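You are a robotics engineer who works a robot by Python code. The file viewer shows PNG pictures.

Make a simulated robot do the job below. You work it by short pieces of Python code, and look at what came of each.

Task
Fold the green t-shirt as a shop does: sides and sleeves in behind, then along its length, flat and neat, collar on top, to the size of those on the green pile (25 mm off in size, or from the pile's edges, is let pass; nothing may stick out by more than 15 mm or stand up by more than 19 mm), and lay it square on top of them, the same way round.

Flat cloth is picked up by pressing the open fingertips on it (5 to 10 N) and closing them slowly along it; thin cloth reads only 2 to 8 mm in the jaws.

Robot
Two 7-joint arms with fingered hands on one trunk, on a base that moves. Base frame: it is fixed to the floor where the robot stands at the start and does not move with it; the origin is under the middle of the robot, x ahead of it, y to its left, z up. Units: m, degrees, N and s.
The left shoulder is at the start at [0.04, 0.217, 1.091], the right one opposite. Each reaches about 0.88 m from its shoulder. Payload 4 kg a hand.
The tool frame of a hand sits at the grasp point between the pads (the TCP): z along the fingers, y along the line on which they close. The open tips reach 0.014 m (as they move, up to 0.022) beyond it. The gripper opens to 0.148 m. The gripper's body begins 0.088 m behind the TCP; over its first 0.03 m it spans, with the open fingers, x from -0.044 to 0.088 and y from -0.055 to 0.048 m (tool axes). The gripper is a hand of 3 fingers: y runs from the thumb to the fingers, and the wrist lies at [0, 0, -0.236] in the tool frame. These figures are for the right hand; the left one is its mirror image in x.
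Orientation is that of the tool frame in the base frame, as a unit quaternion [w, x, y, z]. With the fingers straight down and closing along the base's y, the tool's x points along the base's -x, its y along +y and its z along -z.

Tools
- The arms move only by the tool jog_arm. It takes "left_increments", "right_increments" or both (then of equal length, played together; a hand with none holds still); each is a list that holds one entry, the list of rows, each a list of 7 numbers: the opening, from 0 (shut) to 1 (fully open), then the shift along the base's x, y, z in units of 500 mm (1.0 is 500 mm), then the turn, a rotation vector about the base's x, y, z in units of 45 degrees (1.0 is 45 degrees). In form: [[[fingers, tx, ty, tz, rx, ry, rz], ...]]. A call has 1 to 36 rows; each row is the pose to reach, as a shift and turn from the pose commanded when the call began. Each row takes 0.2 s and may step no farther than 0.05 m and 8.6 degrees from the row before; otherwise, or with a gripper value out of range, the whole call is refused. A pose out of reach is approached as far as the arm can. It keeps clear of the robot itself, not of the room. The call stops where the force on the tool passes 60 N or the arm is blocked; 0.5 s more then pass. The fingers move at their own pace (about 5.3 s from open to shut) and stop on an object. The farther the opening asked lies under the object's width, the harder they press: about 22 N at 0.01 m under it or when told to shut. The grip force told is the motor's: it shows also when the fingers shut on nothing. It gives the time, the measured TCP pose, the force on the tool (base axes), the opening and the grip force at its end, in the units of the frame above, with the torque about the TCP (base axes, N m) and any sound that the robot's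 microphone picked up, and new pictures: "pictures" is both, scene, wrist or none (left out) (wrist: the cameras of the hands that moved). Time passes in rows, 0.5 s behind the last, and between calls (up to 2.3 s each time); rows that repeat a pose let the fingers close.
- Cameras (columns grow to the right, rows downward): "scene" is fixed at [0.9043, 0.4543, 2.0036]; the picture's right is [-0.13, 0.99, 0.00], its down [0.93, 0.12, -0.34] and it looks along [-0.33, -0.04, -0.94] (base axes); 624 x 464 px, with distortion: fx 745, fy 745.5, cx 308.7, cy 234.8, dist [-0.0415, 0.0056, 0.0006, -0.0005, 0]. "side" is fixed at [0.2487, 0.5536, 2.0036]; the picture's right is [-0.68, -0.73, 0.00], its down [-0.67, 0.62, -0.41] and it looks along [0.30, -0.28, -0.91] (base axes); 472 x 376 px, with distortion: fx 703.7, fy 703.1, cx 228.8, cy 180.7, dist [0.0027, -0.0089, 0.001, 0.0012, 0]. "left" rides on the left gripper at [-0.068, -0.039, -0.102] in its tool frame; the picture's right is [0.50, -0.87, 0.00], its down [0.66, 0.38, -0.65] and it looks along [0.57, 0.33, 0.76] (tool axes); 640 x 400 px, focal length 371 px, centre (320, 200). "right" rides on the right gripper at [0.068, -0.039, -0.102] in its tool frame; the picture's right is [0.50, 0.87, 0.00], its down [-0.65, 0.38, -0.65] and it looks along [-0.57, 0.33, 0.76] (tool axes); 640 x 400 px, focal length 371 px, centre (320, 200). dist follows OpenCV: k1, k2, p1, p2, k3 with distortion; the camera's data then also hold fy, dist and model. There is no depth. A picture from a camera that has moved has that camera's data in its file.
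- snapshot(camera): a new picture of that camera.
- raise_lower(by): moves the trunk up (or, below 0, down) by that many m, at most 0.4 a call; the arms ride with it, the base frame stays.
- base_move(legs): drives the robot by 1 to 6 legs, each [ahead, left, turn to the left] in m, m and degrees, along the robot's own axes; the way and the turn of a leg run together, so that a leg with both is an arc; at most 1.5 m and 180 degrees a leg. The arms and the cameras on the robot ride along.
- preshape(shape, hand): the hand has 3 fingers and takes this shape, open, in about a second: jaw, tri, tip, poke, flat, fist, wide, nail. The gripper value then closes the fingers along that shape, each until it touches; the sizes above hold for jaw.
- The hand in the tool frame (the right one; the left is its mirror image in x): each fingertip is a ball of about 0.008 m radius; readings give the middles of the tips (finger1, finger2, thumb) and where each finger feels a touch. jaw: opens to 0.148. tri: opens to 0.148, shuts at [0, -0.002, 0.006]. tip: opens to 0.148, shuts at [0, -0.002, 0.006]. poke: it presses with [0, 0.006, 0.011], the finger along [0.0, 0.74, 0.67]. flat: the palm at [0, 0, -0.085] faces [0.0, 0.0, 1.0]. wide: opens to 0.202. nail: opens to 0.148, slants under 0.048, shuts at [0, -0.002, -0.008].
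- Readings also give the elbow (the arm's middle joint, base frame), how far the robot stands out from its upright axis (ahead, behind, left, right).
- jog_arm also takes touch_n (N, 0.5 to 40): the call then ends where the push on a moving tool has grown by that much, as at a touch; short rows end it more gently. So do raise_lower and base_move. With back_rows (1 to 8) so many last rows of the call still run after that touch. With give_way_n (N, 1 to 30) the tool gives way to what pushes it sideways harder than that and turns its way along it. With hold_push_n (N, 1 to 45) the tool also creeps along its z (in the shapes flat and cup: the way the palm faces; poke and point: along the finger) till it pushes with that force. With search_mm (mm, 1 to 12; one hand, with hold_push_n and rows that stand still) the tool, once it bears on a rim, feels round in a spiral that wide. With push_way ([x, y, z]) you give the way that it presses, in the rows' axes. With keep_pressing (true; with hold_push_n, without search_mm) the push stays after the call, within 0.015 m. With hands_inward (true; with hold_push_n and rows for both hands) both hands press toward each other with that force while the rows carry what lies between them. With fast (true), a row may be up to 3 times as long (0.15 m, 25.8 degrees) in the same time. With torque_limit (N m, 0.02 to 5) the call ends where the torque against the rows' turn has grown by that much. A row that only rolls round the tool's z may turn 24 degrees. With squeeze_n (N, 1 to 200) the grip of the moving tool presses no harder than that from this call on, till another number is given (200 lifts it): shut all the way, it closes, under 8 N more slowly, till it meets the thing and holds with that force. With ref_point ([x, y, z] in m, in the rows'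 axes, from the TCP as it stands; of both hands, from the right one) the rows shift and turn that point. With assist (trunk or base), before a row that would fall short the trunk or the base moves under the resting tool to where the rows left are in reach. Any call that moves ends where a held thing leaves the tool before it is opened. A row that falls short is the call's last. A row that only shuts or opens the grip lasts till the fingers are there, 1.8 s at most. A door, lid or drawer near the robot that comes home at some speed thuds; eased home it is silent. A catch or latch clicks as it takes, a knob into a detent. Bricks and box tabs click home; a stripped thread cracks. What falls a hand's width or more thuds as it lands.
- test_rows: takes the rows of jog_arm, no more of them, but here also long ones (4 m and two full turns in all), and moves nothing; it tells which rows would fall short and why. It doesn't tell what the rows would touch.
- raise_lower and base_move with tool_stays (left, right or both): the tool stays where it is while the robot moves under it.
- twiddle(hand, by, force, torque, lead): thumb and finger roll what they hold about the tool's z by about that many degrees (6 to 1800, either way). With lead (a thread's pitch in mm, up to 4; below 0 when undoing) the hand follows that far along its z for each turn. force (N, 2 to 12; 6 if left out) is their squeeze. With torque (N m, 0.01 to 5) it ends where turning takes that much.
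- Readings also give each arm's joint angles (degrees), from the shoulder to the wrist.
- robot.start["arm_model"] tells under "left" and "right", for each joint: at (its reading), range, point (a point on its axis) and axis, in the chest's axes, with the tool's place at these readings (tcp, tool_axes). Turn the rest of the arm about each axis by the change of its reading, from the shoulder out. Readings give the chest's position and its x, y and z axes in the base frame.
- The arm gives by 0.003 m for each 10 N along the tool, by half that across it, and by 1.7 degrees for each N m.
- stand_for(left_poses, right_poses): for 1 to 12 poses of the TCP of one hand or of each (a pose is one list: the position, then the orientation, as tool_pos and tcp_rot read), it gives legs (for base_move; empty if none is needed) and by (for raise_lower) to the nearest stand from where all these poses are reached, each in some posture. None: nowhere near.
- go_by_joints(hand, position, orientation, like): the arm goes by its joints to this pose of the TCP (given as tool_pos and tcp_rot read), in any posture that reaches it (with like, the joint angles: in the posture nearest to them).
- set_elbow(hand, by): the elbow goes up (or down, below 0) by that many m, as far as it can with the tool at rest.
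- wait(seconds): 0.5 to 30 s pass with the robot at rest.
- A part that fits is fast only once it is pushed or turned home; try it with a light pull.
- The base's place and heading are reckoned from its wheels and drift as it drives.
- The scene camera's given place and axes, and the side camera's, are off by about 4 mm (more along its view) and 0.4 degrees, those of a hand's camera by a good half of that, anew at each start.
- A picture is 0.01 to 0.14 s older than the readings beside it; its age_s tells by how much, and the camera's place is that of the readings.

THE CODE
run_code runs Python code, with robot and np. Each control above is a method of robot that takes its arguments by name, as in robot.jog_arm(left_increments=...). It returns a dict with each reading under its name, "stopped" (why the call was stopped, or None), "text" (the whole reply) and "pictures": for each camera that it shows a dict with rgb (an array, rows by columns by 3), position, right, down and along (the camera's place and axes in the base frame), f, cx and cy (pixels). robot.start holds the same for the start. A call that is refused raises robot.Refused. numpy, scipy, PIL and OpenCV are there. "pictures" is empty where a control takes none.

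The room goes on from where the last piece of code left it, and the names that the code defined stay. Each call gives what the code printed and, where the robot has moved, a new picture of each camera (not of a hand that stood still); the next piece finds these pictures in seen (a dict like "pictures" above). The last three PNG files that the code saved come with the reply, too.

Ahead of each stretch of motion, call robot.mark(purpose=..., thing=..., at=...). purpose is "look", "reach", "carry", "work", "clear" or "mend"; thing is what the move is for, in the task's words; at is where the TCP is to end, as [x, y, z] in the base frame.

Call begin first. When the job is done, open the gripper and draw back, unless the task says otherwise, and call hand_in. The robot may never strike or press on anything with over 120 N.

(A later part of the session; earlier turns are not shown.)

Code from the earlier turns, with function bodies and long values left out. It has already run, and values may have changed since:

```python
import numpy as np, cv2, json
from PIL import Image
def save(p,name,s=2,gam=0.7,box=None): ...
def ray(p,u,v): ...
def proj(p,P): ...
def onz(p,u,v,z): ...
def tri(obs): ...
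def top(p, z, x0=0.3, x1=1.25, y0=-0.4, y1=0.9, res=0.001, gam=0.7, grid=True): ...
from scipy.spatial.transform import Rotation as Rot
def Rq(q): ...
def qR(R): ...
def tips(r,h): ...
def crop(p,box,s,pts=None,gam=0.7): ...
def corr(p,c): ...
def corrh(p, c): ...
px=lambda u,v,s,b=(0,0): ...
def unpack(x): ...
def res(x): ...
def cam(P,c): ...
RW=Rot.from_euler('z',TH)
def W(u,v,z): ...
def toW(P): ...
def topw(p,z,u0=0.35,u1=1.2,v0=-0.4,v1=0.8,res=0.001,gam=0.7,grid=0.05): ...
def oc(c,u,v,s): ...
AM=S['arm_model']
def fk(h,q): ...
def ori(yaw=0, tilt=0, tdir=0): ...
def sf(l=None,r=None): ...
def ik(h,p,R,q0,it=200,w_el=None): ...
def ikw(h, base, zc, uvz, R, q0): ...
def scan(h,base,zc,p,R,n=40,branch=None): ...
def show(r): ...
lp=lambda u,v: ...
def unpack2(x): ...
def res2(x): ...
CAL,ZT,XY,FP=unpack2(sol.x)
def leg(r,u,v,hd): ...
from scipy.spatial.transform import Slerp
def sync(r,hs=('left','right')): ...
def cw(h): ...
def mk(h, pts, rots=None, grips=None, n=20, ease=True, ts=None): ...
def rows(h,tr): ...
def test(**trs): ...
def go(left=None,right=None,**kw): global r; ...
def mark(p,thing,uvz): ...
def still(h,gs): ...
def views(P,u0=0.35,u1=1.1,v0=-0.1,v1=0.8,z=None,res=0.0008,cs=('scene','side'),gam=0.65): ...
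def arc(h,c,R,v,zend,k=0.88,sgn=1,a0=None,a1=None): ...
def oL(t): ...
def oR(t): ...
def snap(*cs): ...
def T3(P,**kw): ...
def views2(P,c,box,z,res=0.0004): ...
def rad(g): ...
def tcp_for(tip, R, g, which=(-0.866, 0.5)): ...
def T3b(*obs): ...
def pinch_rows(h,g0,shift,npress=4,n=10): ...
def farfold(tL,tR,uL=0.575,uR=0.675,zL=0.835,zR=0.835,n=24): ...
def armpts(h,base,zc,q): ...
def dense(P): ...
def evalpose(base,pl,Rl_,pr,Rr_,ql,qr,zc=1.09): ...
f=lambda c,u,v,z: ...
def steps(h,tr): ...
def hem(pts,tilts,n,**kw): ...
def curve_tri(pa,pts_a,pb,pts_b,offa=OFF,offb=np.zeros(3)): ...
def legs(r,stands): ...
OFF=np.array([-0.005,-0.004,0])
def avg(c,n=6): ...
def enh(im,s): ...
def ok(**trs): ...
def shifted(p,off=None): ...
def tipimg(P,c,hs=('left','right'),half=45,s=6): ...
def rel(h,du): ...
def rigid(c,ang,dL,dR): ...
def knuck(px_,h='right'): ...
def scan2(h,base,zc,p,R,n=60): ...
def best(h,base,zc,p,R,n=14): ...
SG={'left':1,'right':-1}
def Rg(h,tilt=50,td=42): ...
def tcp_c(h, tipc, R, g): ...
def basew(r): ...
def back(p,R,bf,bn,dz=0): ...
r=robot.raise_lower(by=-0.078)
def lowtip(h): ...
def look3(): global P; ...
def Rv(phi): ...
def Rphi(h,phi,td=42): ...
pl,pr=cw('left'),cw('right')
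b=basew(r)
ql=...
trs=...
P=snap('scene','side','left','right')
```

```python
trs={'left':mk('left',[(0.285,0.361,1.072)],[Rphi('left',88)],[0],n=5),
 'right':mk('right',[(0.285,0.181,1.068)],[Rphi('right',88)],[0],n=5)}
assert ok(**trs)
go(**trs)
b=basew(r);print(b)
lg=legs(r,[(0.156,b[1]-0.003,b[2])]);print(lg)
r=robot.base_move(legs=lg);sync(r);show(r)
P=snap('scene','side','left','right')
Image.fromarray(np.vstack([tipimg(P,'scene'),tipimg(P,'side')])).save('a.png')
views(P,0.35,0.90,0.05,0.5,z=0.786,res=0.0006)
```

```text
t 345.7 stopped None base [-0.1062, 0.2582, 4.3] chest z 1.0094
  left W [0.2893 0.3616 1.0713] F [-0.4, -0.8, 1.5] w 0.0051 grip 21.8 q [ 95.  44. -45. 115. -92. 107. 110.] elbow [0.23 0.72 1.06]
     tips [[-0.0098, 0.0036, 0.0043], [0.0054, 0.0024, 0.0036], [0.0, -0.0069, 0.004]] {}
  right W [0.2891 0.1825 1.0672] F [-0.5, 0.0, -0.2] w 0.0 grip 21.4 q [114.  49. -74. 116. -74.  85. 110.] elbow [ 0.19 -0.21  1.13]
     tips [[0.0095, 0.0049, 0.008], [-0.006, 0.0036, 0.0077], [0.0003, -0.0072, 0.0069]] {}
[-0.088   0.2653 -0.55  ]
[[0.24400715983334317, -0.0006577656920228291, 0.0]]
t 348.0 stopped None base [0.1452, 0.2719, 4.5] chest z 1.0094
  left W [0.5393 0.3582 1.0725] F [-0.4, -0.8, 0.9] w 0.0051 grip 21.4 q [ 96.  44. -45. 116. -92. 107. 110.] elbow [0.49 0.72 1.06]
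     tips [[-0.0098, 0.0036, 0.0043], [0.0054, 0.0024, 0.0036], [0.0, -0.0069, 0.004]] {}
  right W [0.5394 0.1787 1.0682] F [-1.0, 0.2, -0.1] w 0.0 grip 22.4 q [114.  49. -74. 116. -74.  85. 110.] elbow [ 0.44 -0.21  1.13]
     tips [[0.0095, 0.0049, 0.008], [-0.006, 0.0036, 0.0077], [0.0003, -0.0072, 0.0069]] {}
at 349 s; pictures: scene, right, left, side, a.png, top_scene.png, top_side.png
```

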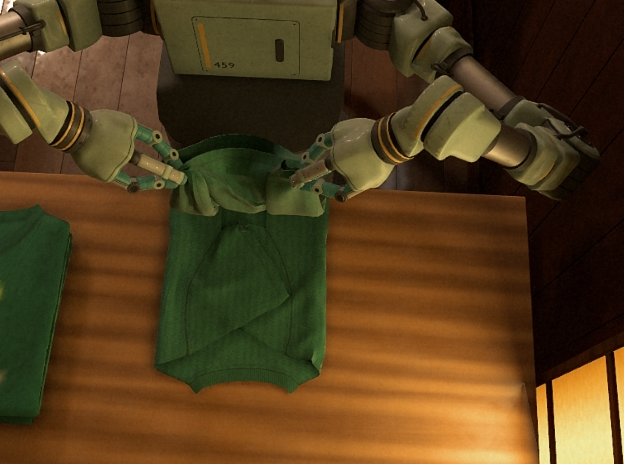

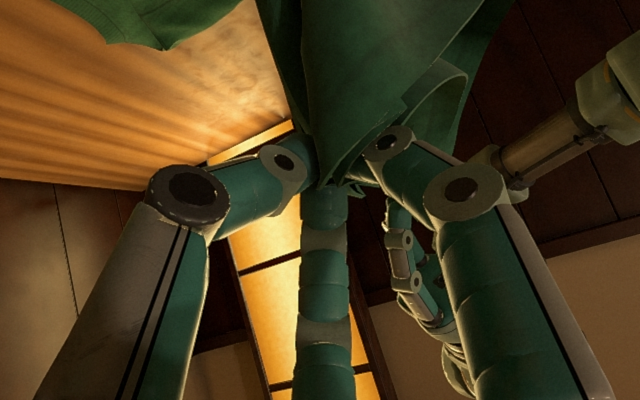

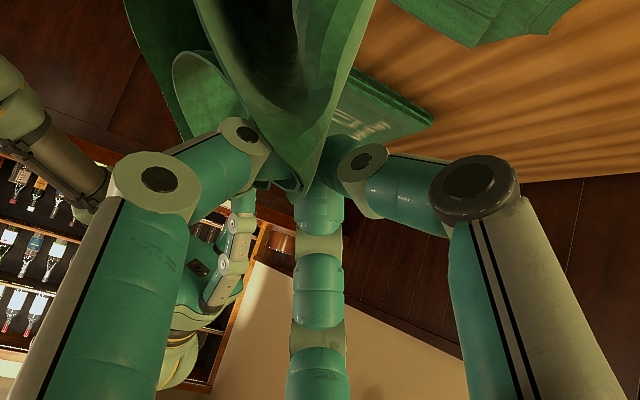

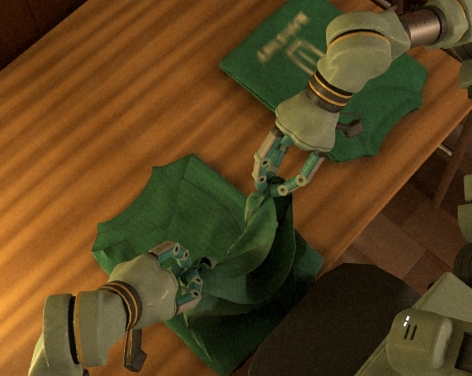

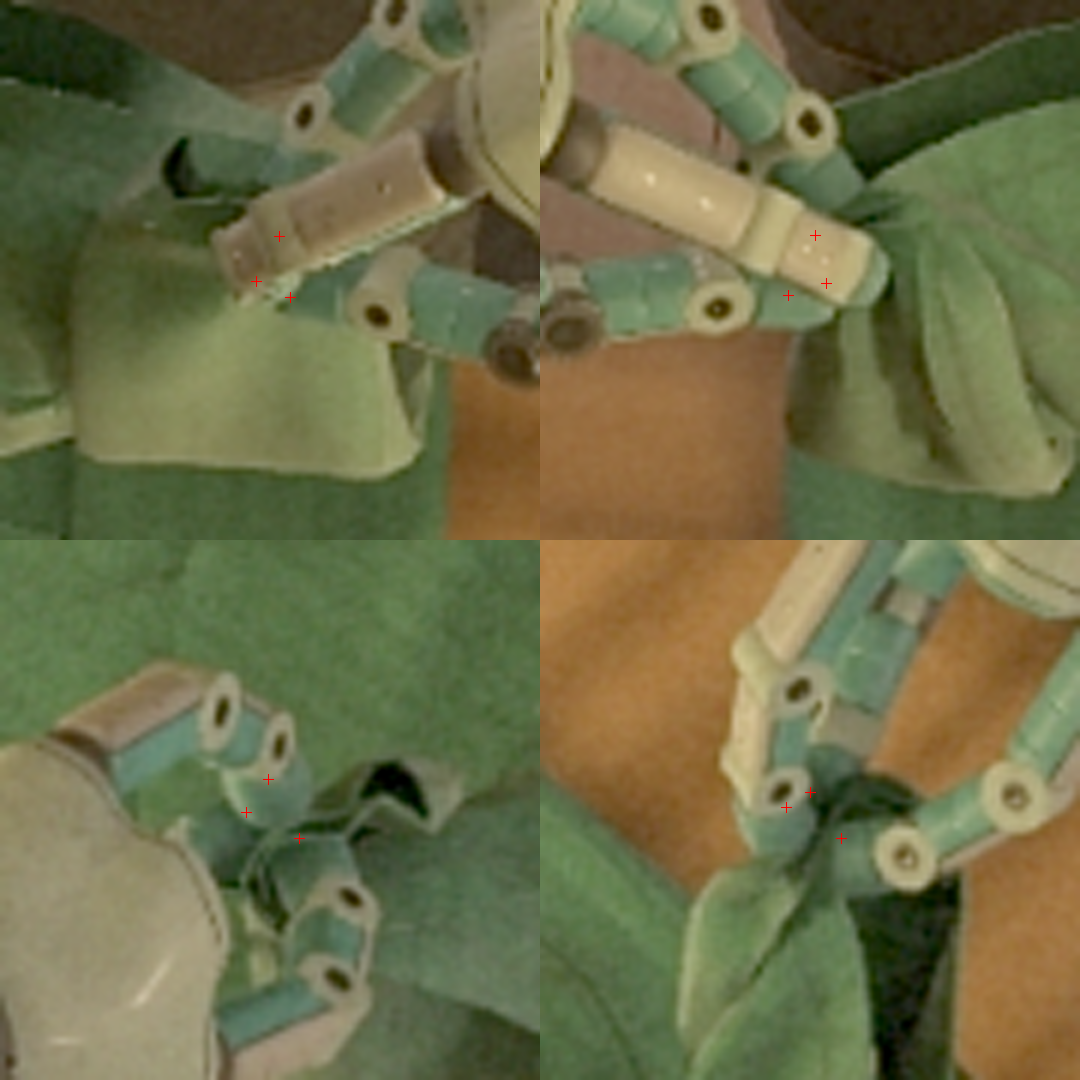

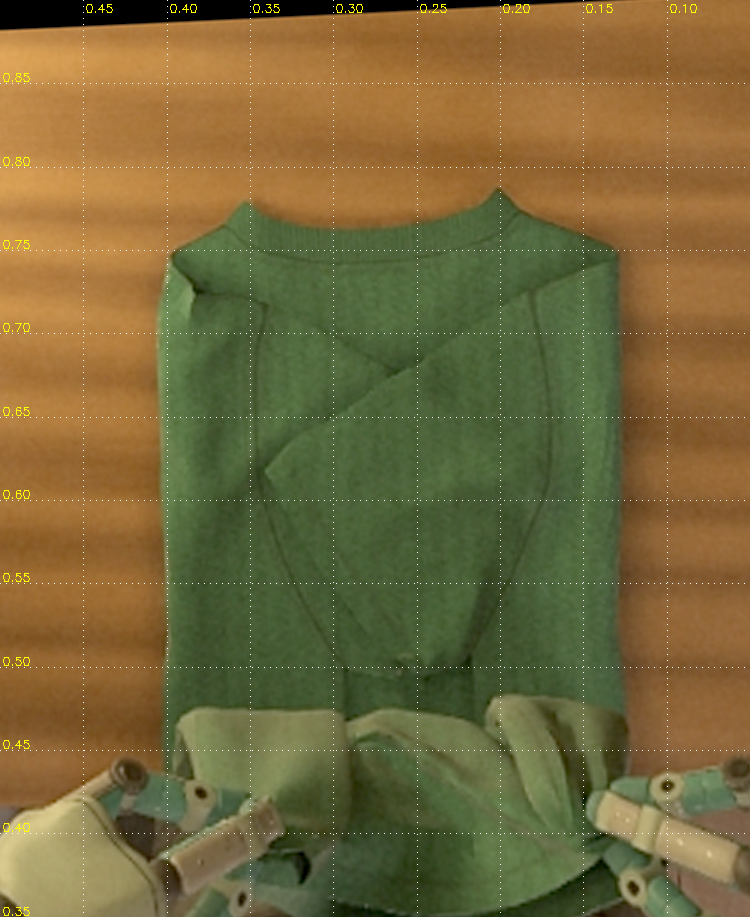

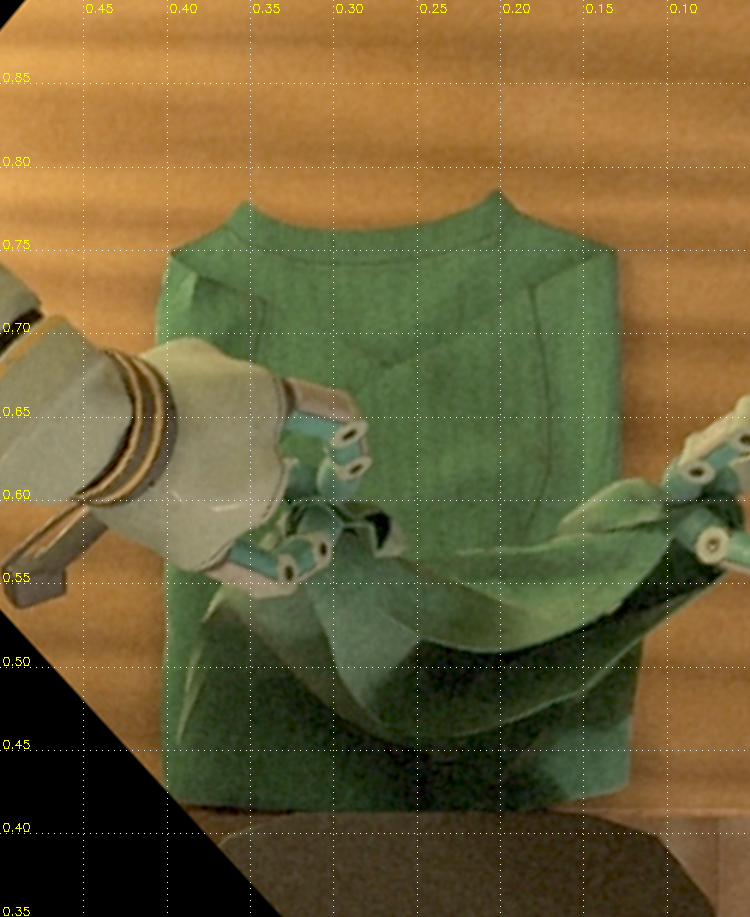

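```python
ps=avg('side',5);pc=avg('scene',5);pr_=avg('right',3);pl_=avg('left',3)
Image.fromarray(crop(ps,(160,150,340,370),6,gam=0.5)).save('a.png')
Image.fromarray(crop(pc,(150,115,350,235),7,gam=0.5)).save('b.png')
Image.fromarray(np.vstack([crop(pl_,(110,0,400,230),4,gam=0.45),crop(pr_,(240,0,530,230),4,gam=0.45)])).save('hands.png')
```

```text
at 349 s; pictures: a.png, b.png, hands.png
```

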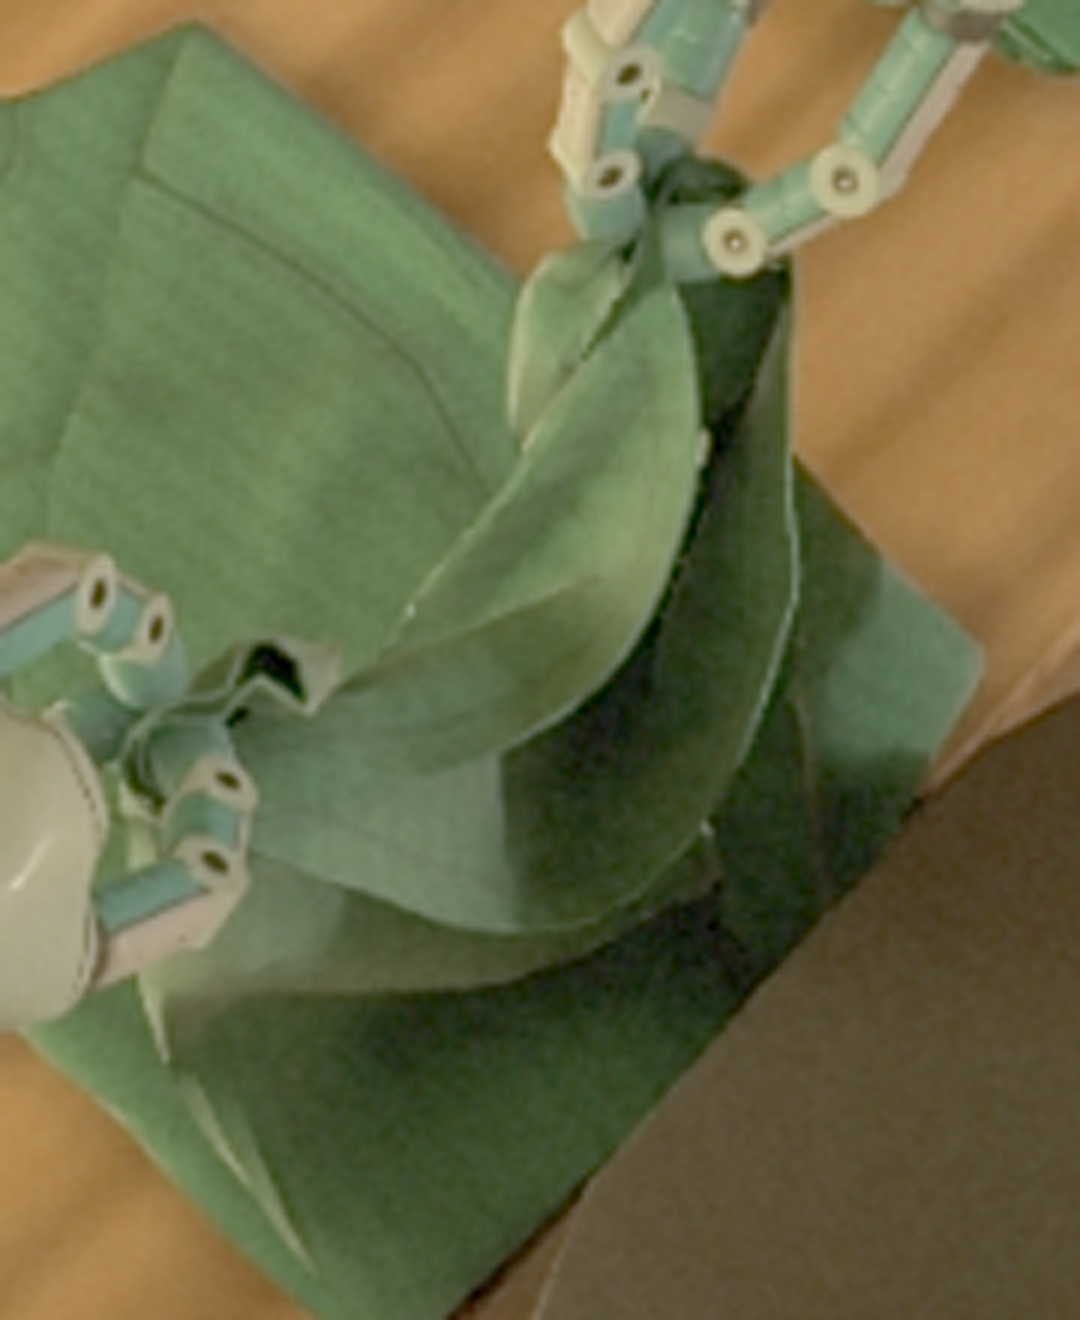

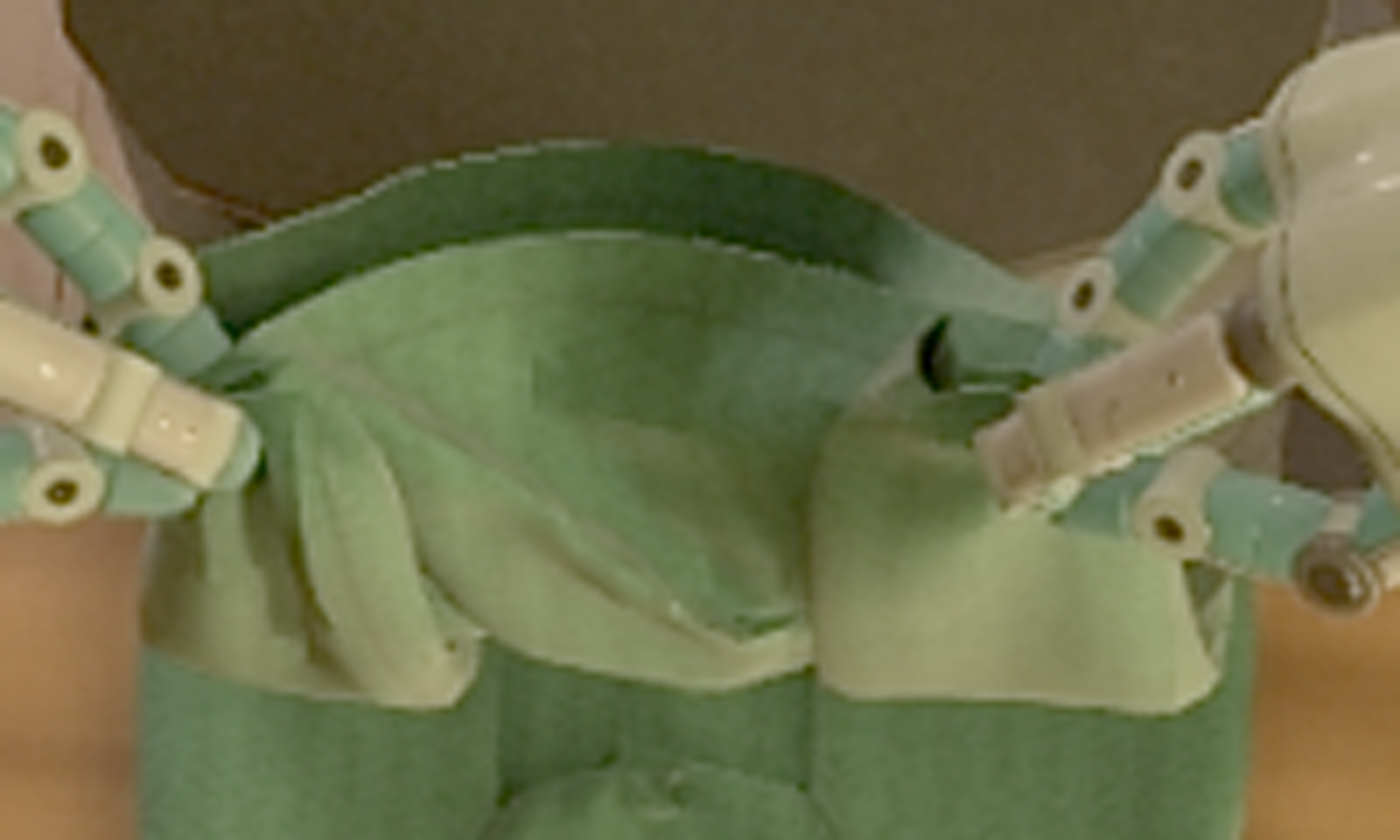

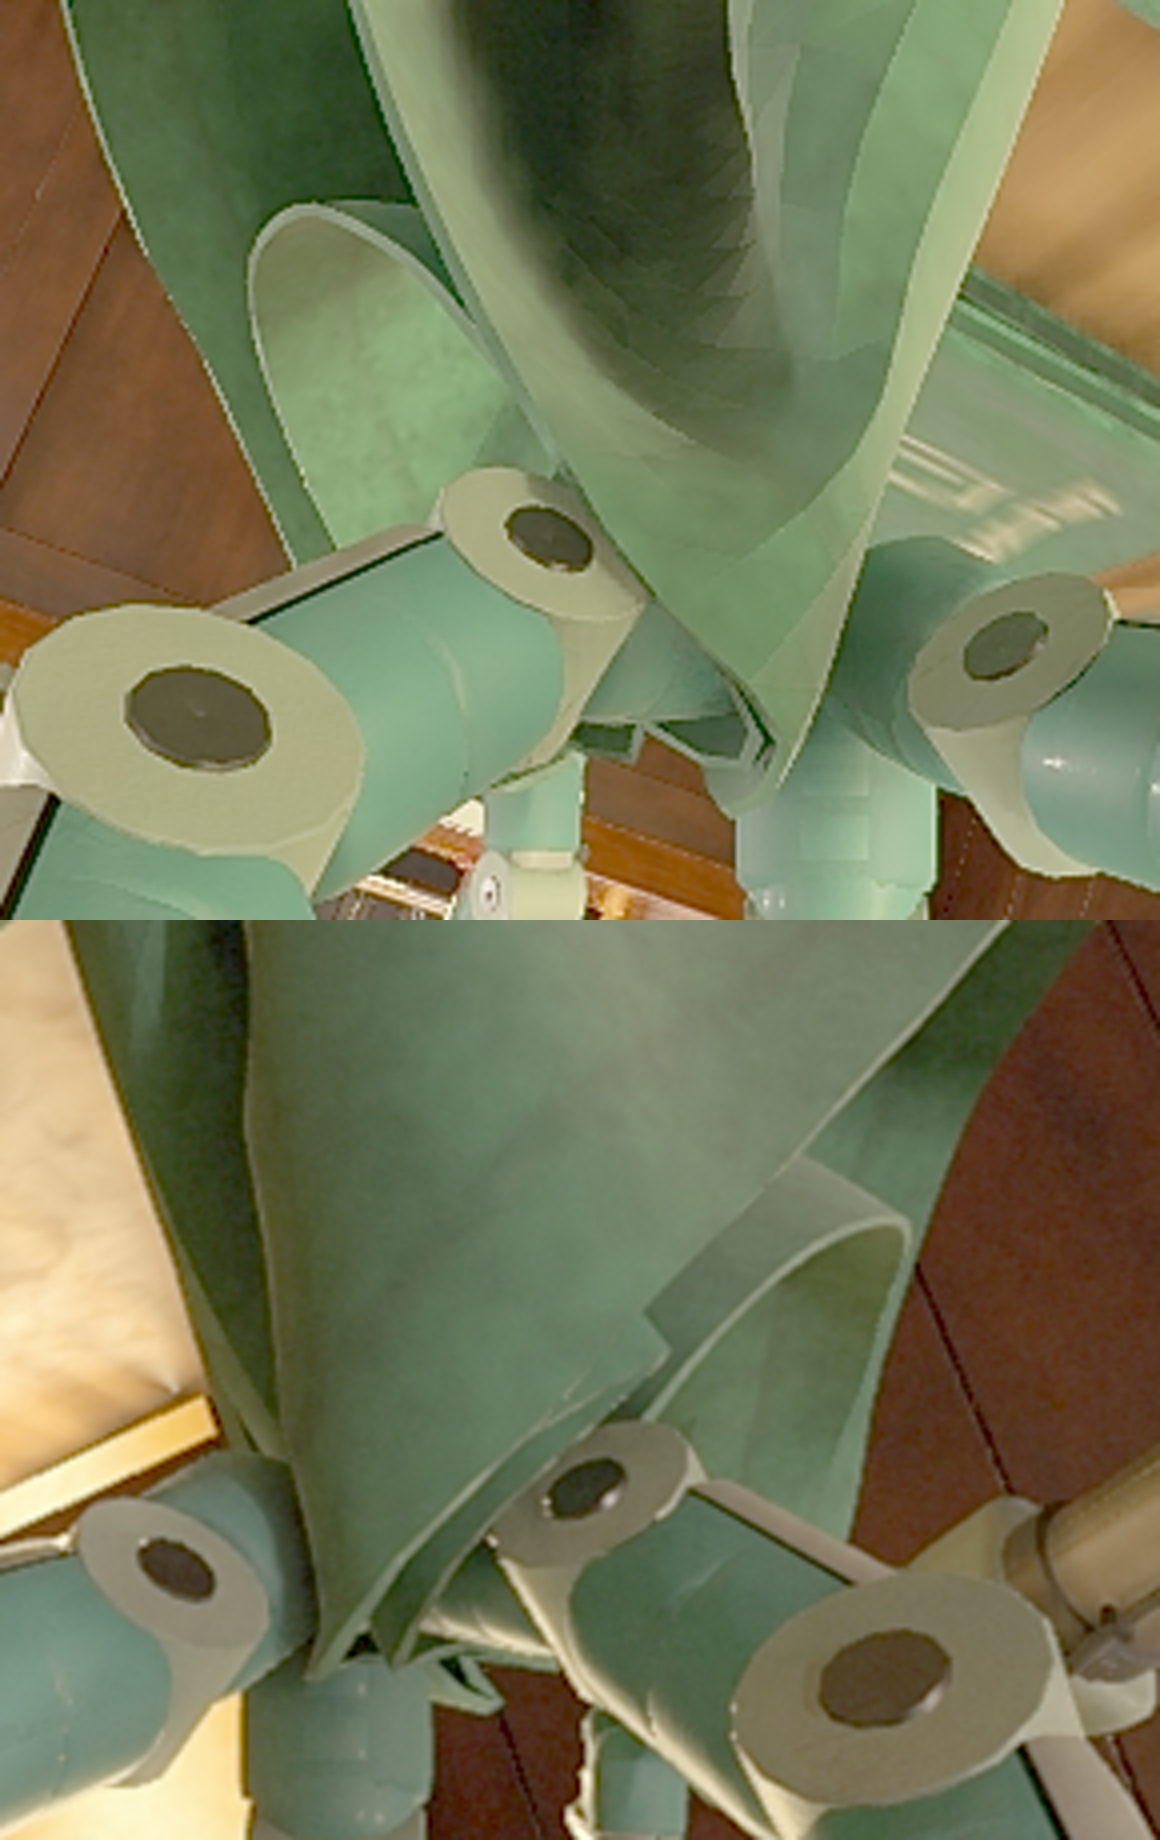

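```python
OFF[:]=OFF+[-0.003,0.007,0]
FING={0:(0,-1),1:(-0.866,0.5),2:(0.866,0.5)}
def Rzn(h,z,n,k):
    # z: finger direction, n: from the single finger toward the pair, given for the LEFT hand in the work frame; k: which finger is the single one (left hand's numbering)
    z=np.array(z,float);n=np.array(n,float);f=np.array([*FING[k],0.])
    if h=='right': z=z*[1,-1,1];n=n*[1,-1,1];f=f*[-1,1,1]
    z/=np.linalg.norm(z);n=n-z*(n@z);n/=np.linalg.norm(n);f/=np.linalg.norm(f)
    A=np.stack([-n,np.cross(z,-n),z],1);B=np.stack([f,np.cross([0,0,1.],f),[0,0,1.]],1)
    return RW*Rot.from_matrix(A@B.T)
def nphi(phi): return (np.sin(np.radians(phi)),0,np.cos(np.radians(phi)))
print((Rzn('left',toW(Rphi('left',88).apply([0,0,1])),nphi(88),1)*Rphi('left',88).inv()).magnitude(),(Rzn('right',toW(Rphi('left',88).apply([0,0,1])),nphi(88),1)*Rphi('right',88).inv()).magnitude())
seq=[((-0.05,0.267,0),0.87,(0.395,0.357,0.495),(0.05,-1,-0.1),-90),((-0.05,0.267,0),0.87,(0.36,0.357,0.495),(0.0,-1,-0.1),-45),((-0.05,0.267,0),0.87,(0.33,0.357,0.52),(0.0,-1,-0.1),0),((-0.05,0.267,0),0.87,(0.32,0.357,0.58),(0.0,-1,-0.1),45),((-0.05,0.267,0),0.87,(0.32,0.357,0.70),(0,-1,-0.1),85),((-0.05,0.267,0),0.87,(0.32,0.357,0.93),(0,-1,-0.1),88),((0.16,0.267,0),1.01,(0.53,0.357,1.07),(0,-1,-0.1),95),((0.16,0.267,0),1.01,(0.65,0.357,0.92),(0,-1,-0.2),120),((0.16,0.267,0),1.01,(0.73,0.357,0.815),(0.0,-1,-0.4),165),((0.16,0.267,0),1.01,(0.79,0.357,0.82),(0.1,-1,-0.4),175)]
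AM['left']['range'][6]=[-400,400]
for k in (0,1,2):
    print('k',k);q=np.array([50,40,-60,90,-60,80,-100.+(120 if k==1 else 0)])
    for b,zc,p,z,phi in seq:
        q,e,el=ikw('left',b,zc,p,Rzn('left',z,nphi(phi),k),q);print('  ',phi,q.round(),round(e,4),el.round(2))
AM['left']['range'][6]=[-172.,172.]
```

```text
1.2702171670474178e-05 1.2702171670545141e-05
k 0
   -90 [ 35.  44. -68.  79. -40.  62. -43.] 0.0 [0.17 0.71 0.65]
   -45 [ 39.  47. -79.  84. -31.  59.  -4.] 0.0 [0.17 0.73 0.67]
   0 [ 45.  53. -90.  95. -20.  51.  37.] 0.0 [0.17 0.76 0.7 ]
   45 [  59.   58. -102.  107.   -8.   44.   80.] 0.0001 [0.18 0.78 0.76]
   85 [  86.   64. -116.  121.    2.   38.  128.] 0.0 [0.18 0.8  0.84]
   88 [ 127.   66. -119.  126.    1.   40.  169.] 0.0 [0.14 0.8  0.97]
   95 [ 129.   65. -121.  126.    2.   40.  174.] 0.0002 [0.35 0.8  1.11]
   120 [ 109.   50. -128.  101.    4.   52.  172.] 0.0 [0.45 0.75 1.08]
   165 [ 104.   32. -143.   76.   10.   64.  204.] 0.0 [0.52 0.66 1.07]
   175 [ 101.   26. -145.   63.   15.   68.  216.] 0.0 [0.54 0.63 1.05]
k 1
   -90 [  21.   35.  -38.   79.  -71.   75. -150.] 0.0001 [0.13 0.68 0.59]
   -45 [  20.   39.  -43.   84.  -66.   72. -107.] 0.0 [0.12 0.7  0.6 ]
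   0 [ 19.  46. -47.  95. -59.  63. -58.] 0.0 [0.1  0.73 0.62]
   45 [ 25.  54. -53. 107. -51.  53.  -6.] 0.0001 [0.11 0.76 0.67]
   85 [ 42.  63. -60. 121. -42.  43.  49.] 0.0 [0.13 0.8  0.74]
   88 [ 78.  65. -57. 126. -42.  45.  90.] 0.0 [0.17 0.8  0.85]
   95 [ 79.  66. -59. 126. -41.  45.  96.] 0.0001 [0.38 0.8  0.99]
   120 [ 71.  54. -71. 101. -45.  56.  92.] 0.0 [0.43 0.76 0.95]
   165 [ 77.  42. -87.  76. -47.  65. 121.] 0.0 [0.49 0.71 0.95]
   175 [ 79.  36. -88.  63. -44.  66. 131.] 0.0 [0.51 0.67 0.95]
k 2
   -90 [  21.   35.  -38.   79.  -71.   75. -270.] 0.0001 [0.13 0.68 0.59]
   -45 [  20.   39.  -43.   84.  -66.   72. -227.] 0.0 [0.12 0.7  0.6 ]
   0 [  19.   46.  -47.   95.  -59.   63. -178.] 0.0 [0.1  0.73 0.62]
   45 [  25.   54.  -53.  107.  -51.   53. -126.] 0.0001 [0.11 0.76 0.67]
   85 [ 42.  63. -60. 121. -42.  43. -71.] 0.0 [0.13 0.8  0.74]
   88 [ 78.  65. -57. 126. -42.  45. -30.] 0.0 [0.17 0.8  0.85]
   95 [ 79.  66. -59. 126. -41.  45. -24.] 0.0001 [0.38 0.8  0.99]
   120 [ 71.  54. -71. 101. -45.  56. -28.] 0.0 [0.43 0.76 0.95]
   165 [ 77.  42. -87.  76. -47.  65.   2.] 0.0 [0.49 0.71 0.95]
   175 [ 79.  36. -88.  63. -44.  66.  11.] 0.0 [0.51 0.67 0.95]
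at 349 s; pictures: none, as the robot has not moved
```

```python
mark('mend','green t-shirt (take the hem anew, all layers)',(0.395,0.357,0.50))
b=basew(r);print(b)
lg=legs(r,[(-0.05,0.222,b[2])]);print(lg)
r=robot.base_move(legs=lg);sync(r)
r=robot.raise_lower(by=-0.14);sync(r);show(r)
P=snap('scene','side','left','right')
Image.fromarray(np.vstack([tipimg(P,'scene'),tipimg(P,'side')])).save('a.png')
views(P,0.25,0.90,0.05,0.5,z=0.786,res=0.0007,cs=('scene',))
```

```text
[ 0.1607  0.2647 -0.35  ]
[[-0.2104040834112032, -0.04393626283708521, 0.0]]
t 353.8 stopped None base [-0.0633, 0.2131, 4.1] chest z 0.8681
  left W [0.3247 0.3161 0.9313] F [-0.5, -0.8, 1.3] w 0.0051 grip 21.8 q [ 96.  44. -45. 115. -92. 107. 110.] elbow [0.27 0.67 0.92]
     tips [[-0.0098, 0.0036, 0.0043], [0.0054, 0.0024, 0.0036], [0.0, -0.0069, 0.004]] {}
  right W [0.3251 0.1368 0.9274] F [-1.1, 0.1, -0.2] w 0.0 grip 21.6 q [114.  49. -74. 116. -74.  85. 110.] elbow [ 0.22 -0.26  0.98]
     tips [[0.0095, 0.0049, 0.008], [-0.006, 0.0036, 0.0077], [0.0003, -0.0072, 0.0069]] {}
at 354 s; pictures: scene, right, left, side, a.png, top_scene.png
```

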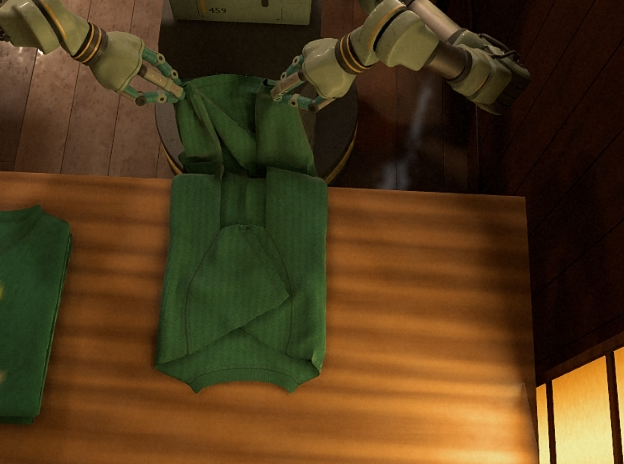

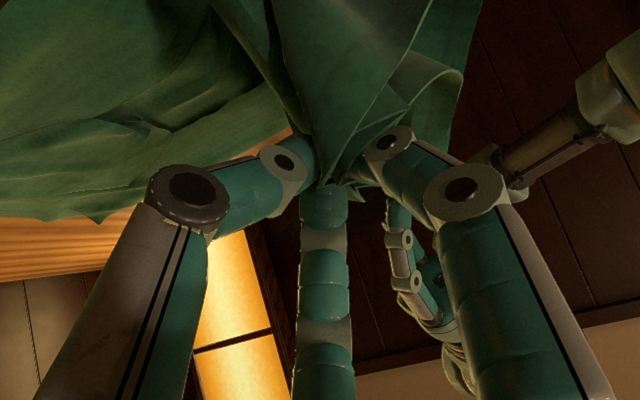

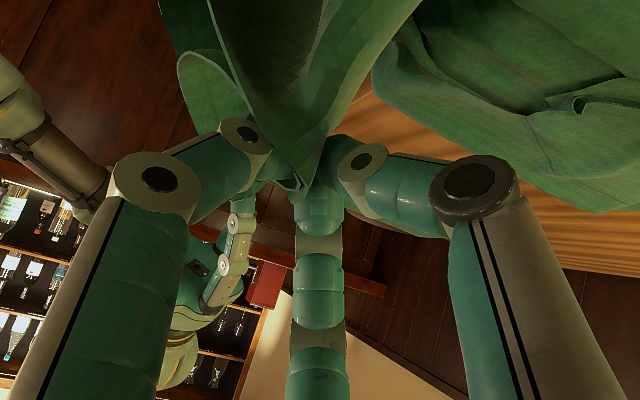

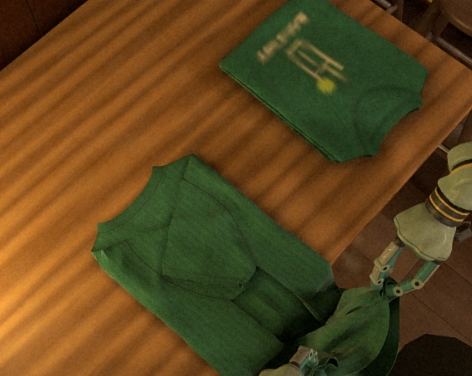

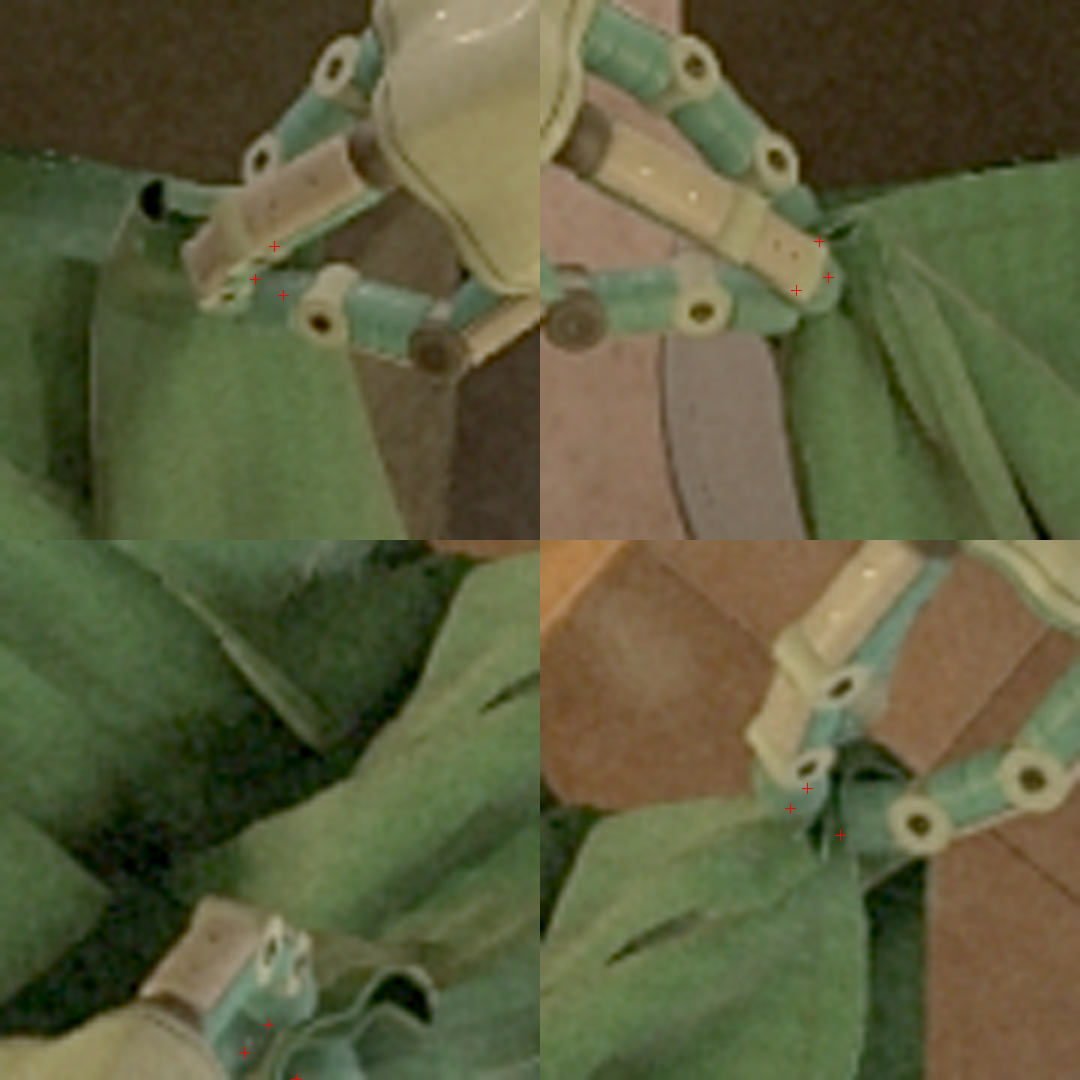

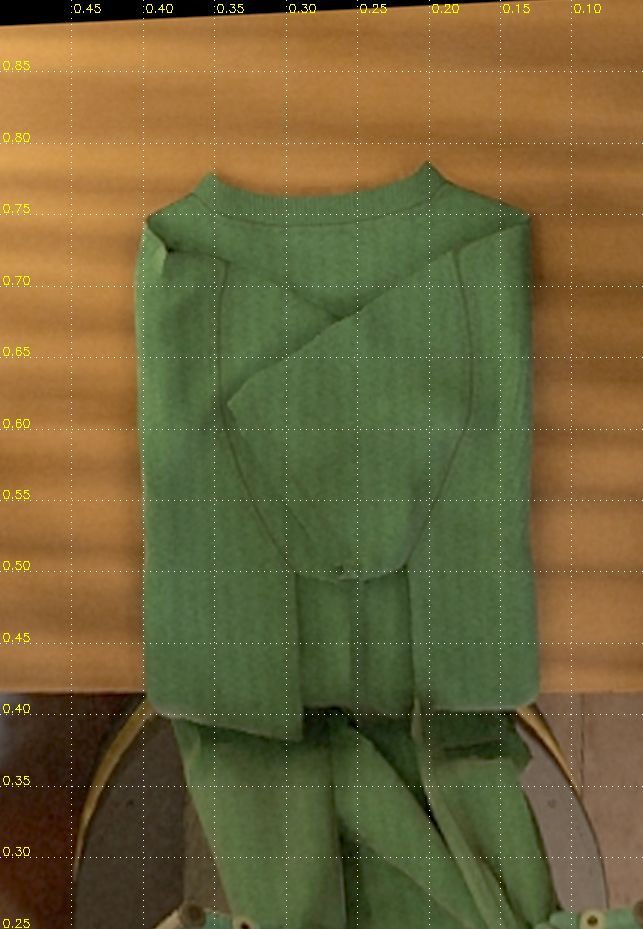

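```python
OFF[:]=[-0.005,0.001,0]
VC=0.265
def pv(h,u,dv,z): return (u,VC+SG[h]*dv,z)
trs={h:mk(h,[pv(h,0.305,0.09,0.78),pv(h,0.315,0.09,0.66),pv(h,0.345,0.09,0.555)],[Rzn(h,(0.0,-0.85,-0.5),nphi(70),1),Rzn(h,(0.0,-0.95,-0.3),nphi(30),1),Rzn(h,(0.05,-1,-0.15),nphi(-25),1)],[0,0,0],n=26,ts=[0,0.3,0.62,1]) for h in SG}
print(steps('left',trs['left']),steps('right',trs['right']),ok(**trs))
b=basew(r)
for h in SG:
    q=np.array(r[h+'_joint angles'])
    for t in trs[h][1::4]:
        q,e,el=ikw(h,b,0.868,t[0],t[1],q);print(h,q.round(),round(e,4),el.round(3))
```

```text
(np.float64(0.021), np.float64(7.18)) (np.float64(0.0206), np.float64(7.18)) True
left [ 90.  48. -43. 120. -90. 103. 109.] 0.0 [0.258 0.689 0.891]
left [ 69.  58. -36. 128. -86.  89.  97.] 0.0 [0.202 0.732 0.821]
left [ 43.  65. -31. 131. -80.  72.  70.] 0.0 [0.133 0.757 0.766]
left [ 23.  63. -28. 125. -75.  63.  26.] 0.0 [0.096 0.751 0.716]
left [ 13.  56. -26. 116. -74.  64. -16.] 0.0001 [0.077 0.729 0.668]
left [ 10.  50. -25. 107. -74.  69. -51.] 0.0001 [0.07  0.703 0.633]
left [ 10.  46. -25. 100. -74.  73. -72.] 0.0 [0.073 0.686 0.615]
right [111.  50. -74. 120. -75.  79. 112.] 0.0 [ 0.226 -0.262  0.968]
right [ 98.  53. -74. 130. -79.  61. 111.] 0.0002 [ 0.226 -0.277  0.911]
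right [ 80.  57. -77. 135. -83.  44.  93.] 0.0 [ 0.208 -0.293  0.837]
right [ 60.  58. -76. 129. -76.  34.  46.] 0.0 [ 0.182 -0.295  0.767]
right [ 43.  54. -67. 121. -68.  35.  -2.] 0.0 [ 0.156 -0.282  0.704]
right [ 31.  49. -58. 112. -64.  41. -41.] 0.0 [ 0.135 -0.26   0.655]
right [ 27.  45. -54. 105. -63.  47. -64.] 0.0 [ 0.127 -0.242  0.631]
at 354 s; pictures: scene, side
```

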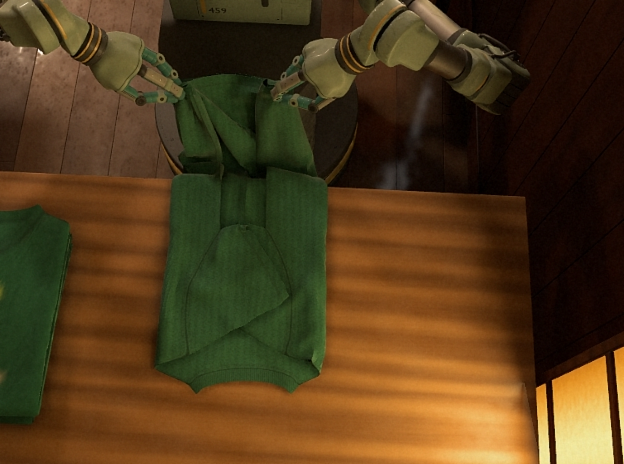

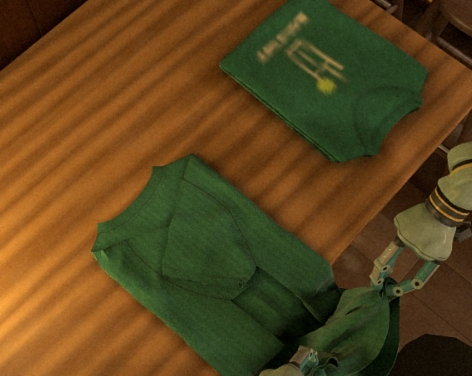

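```python
pc=avg('scene',6);c=corrh(pc,CAL['scene'])
pts=np.array([W(u,v,0) for u in np.arange(-0.4,0.3,0.05) for v in(0.80,0.85)])
Image.fromarray(crop(c,(380,0,624,220),5,pts,0.35)).save('a.png')
```

```text
at 354 s; pictures: a.png
```

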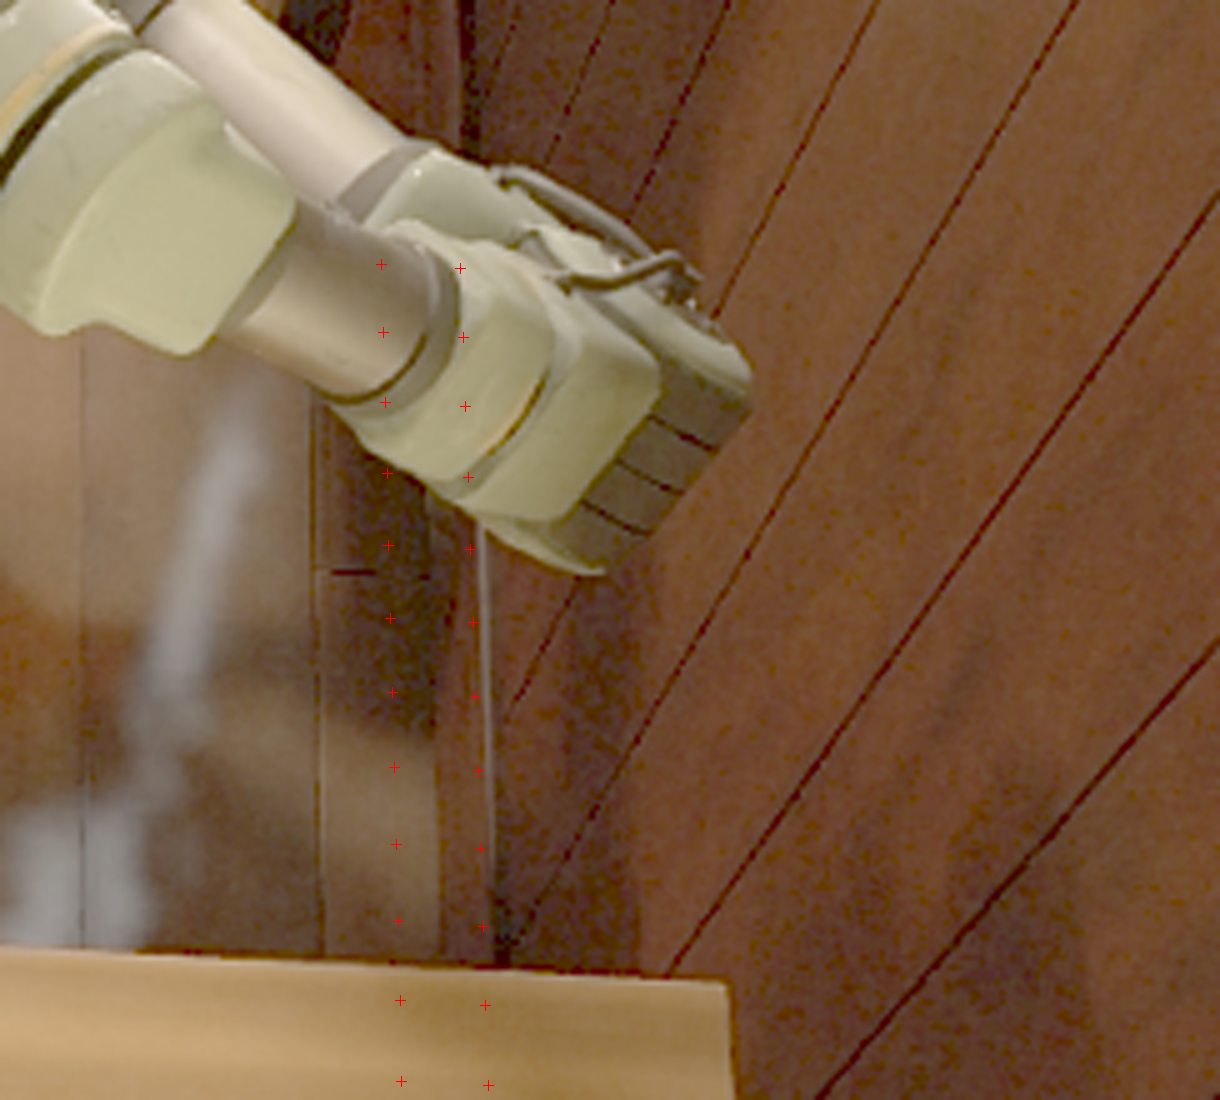

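```python
def pv(h,u,dv,z,vc=None): return (u,(VC if vc is None else vc)+SG[h]*dv,z)
trs={h:mk(h,[pv(h,0.31,0.088,0.78,0.222),pv(h,0.32,0.088,0.66,0.228),pv(h,0.345,0.09,0.555,0.26)],[Rzn(h,(-0.1,-0.8,-0.55),nphi(70),1),Rzn(h,(0.0,-0.92,-0.35),nphi(30),1),Rzn(h,(0.05,-1,-0.15),nphi(-25),1)],[0,0,0],n=26,ts=[0,0.3,0.62,1]) for h in SG}
print(steps('left',trs['left']),steps('right',trs['right']),ok(**trs))
q=np.array(r['left_joint angles']);els=[]
for t in trs['left']:
    q,e,el=ikw('left',b,0.868,t[0],t[1],q);els.append(el[1])
print(np.round(els,3))
assert max(els)<0.742
go(**trs)
P=snap('scene','side','left','right')
Image.fromarray(np.vstack([crop(P['left'],(0,0,640,400),1.8,gam=0.4),crop(P['right'],(0,0,640,400),1.8,gam=0.4)])).save('hands.png')
views(P,0.25,0.90,0.05,0.5,z=0.786,res=0.0007,cs=('scene',))
```

```text
(np.float64(0.0207), np.float64(7.3)) (np.float64(0.0203), np.float64(7.3)) True
[0.677 0.681 0.686 0.691 0.696 0.701 0.705 0.709 0.712 0.718 0.724 0.727 0.729 0.73  0.728 0.726 0.724 0.72  0.716 0.712 0.707 0.702 0.698 0.694 0.691 0.689]
t 359.9 stopped None base [-0.0634, 0.2131, 4.1] chest z 0.8682
  left W [0.3503 0.3489 0.5543] F [-0.5, -2.4, 1.9] w 0.0051 grip 21.9 q [ 13.  46. -28. 100. -72.  70. -72.] elbow [0.08 0.69 0.62]
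     tips [[-0.0098, 0.0036, 0.0043], [0.0054, 0.0024, 0.0036], [0.0, -0.0069, 0.004]] {}
  right W [0.3494 0.169  0.5538] F [-2.0, -1.8, 0.2] w 0.0 grip 22.2 q [ 26.  46. -53. 104. -62.  49. -66.] elbow [ 0.13 -0.24  0.63]
     tips [[0.0079, 0.0071, 0.008], [-0.0069, 0.0011, 0.0071], [0.0003, -0.0072, 0.0069]] {}
at 360 s; pictures: scene, right, left, side, hands.png, top_scene.png
```

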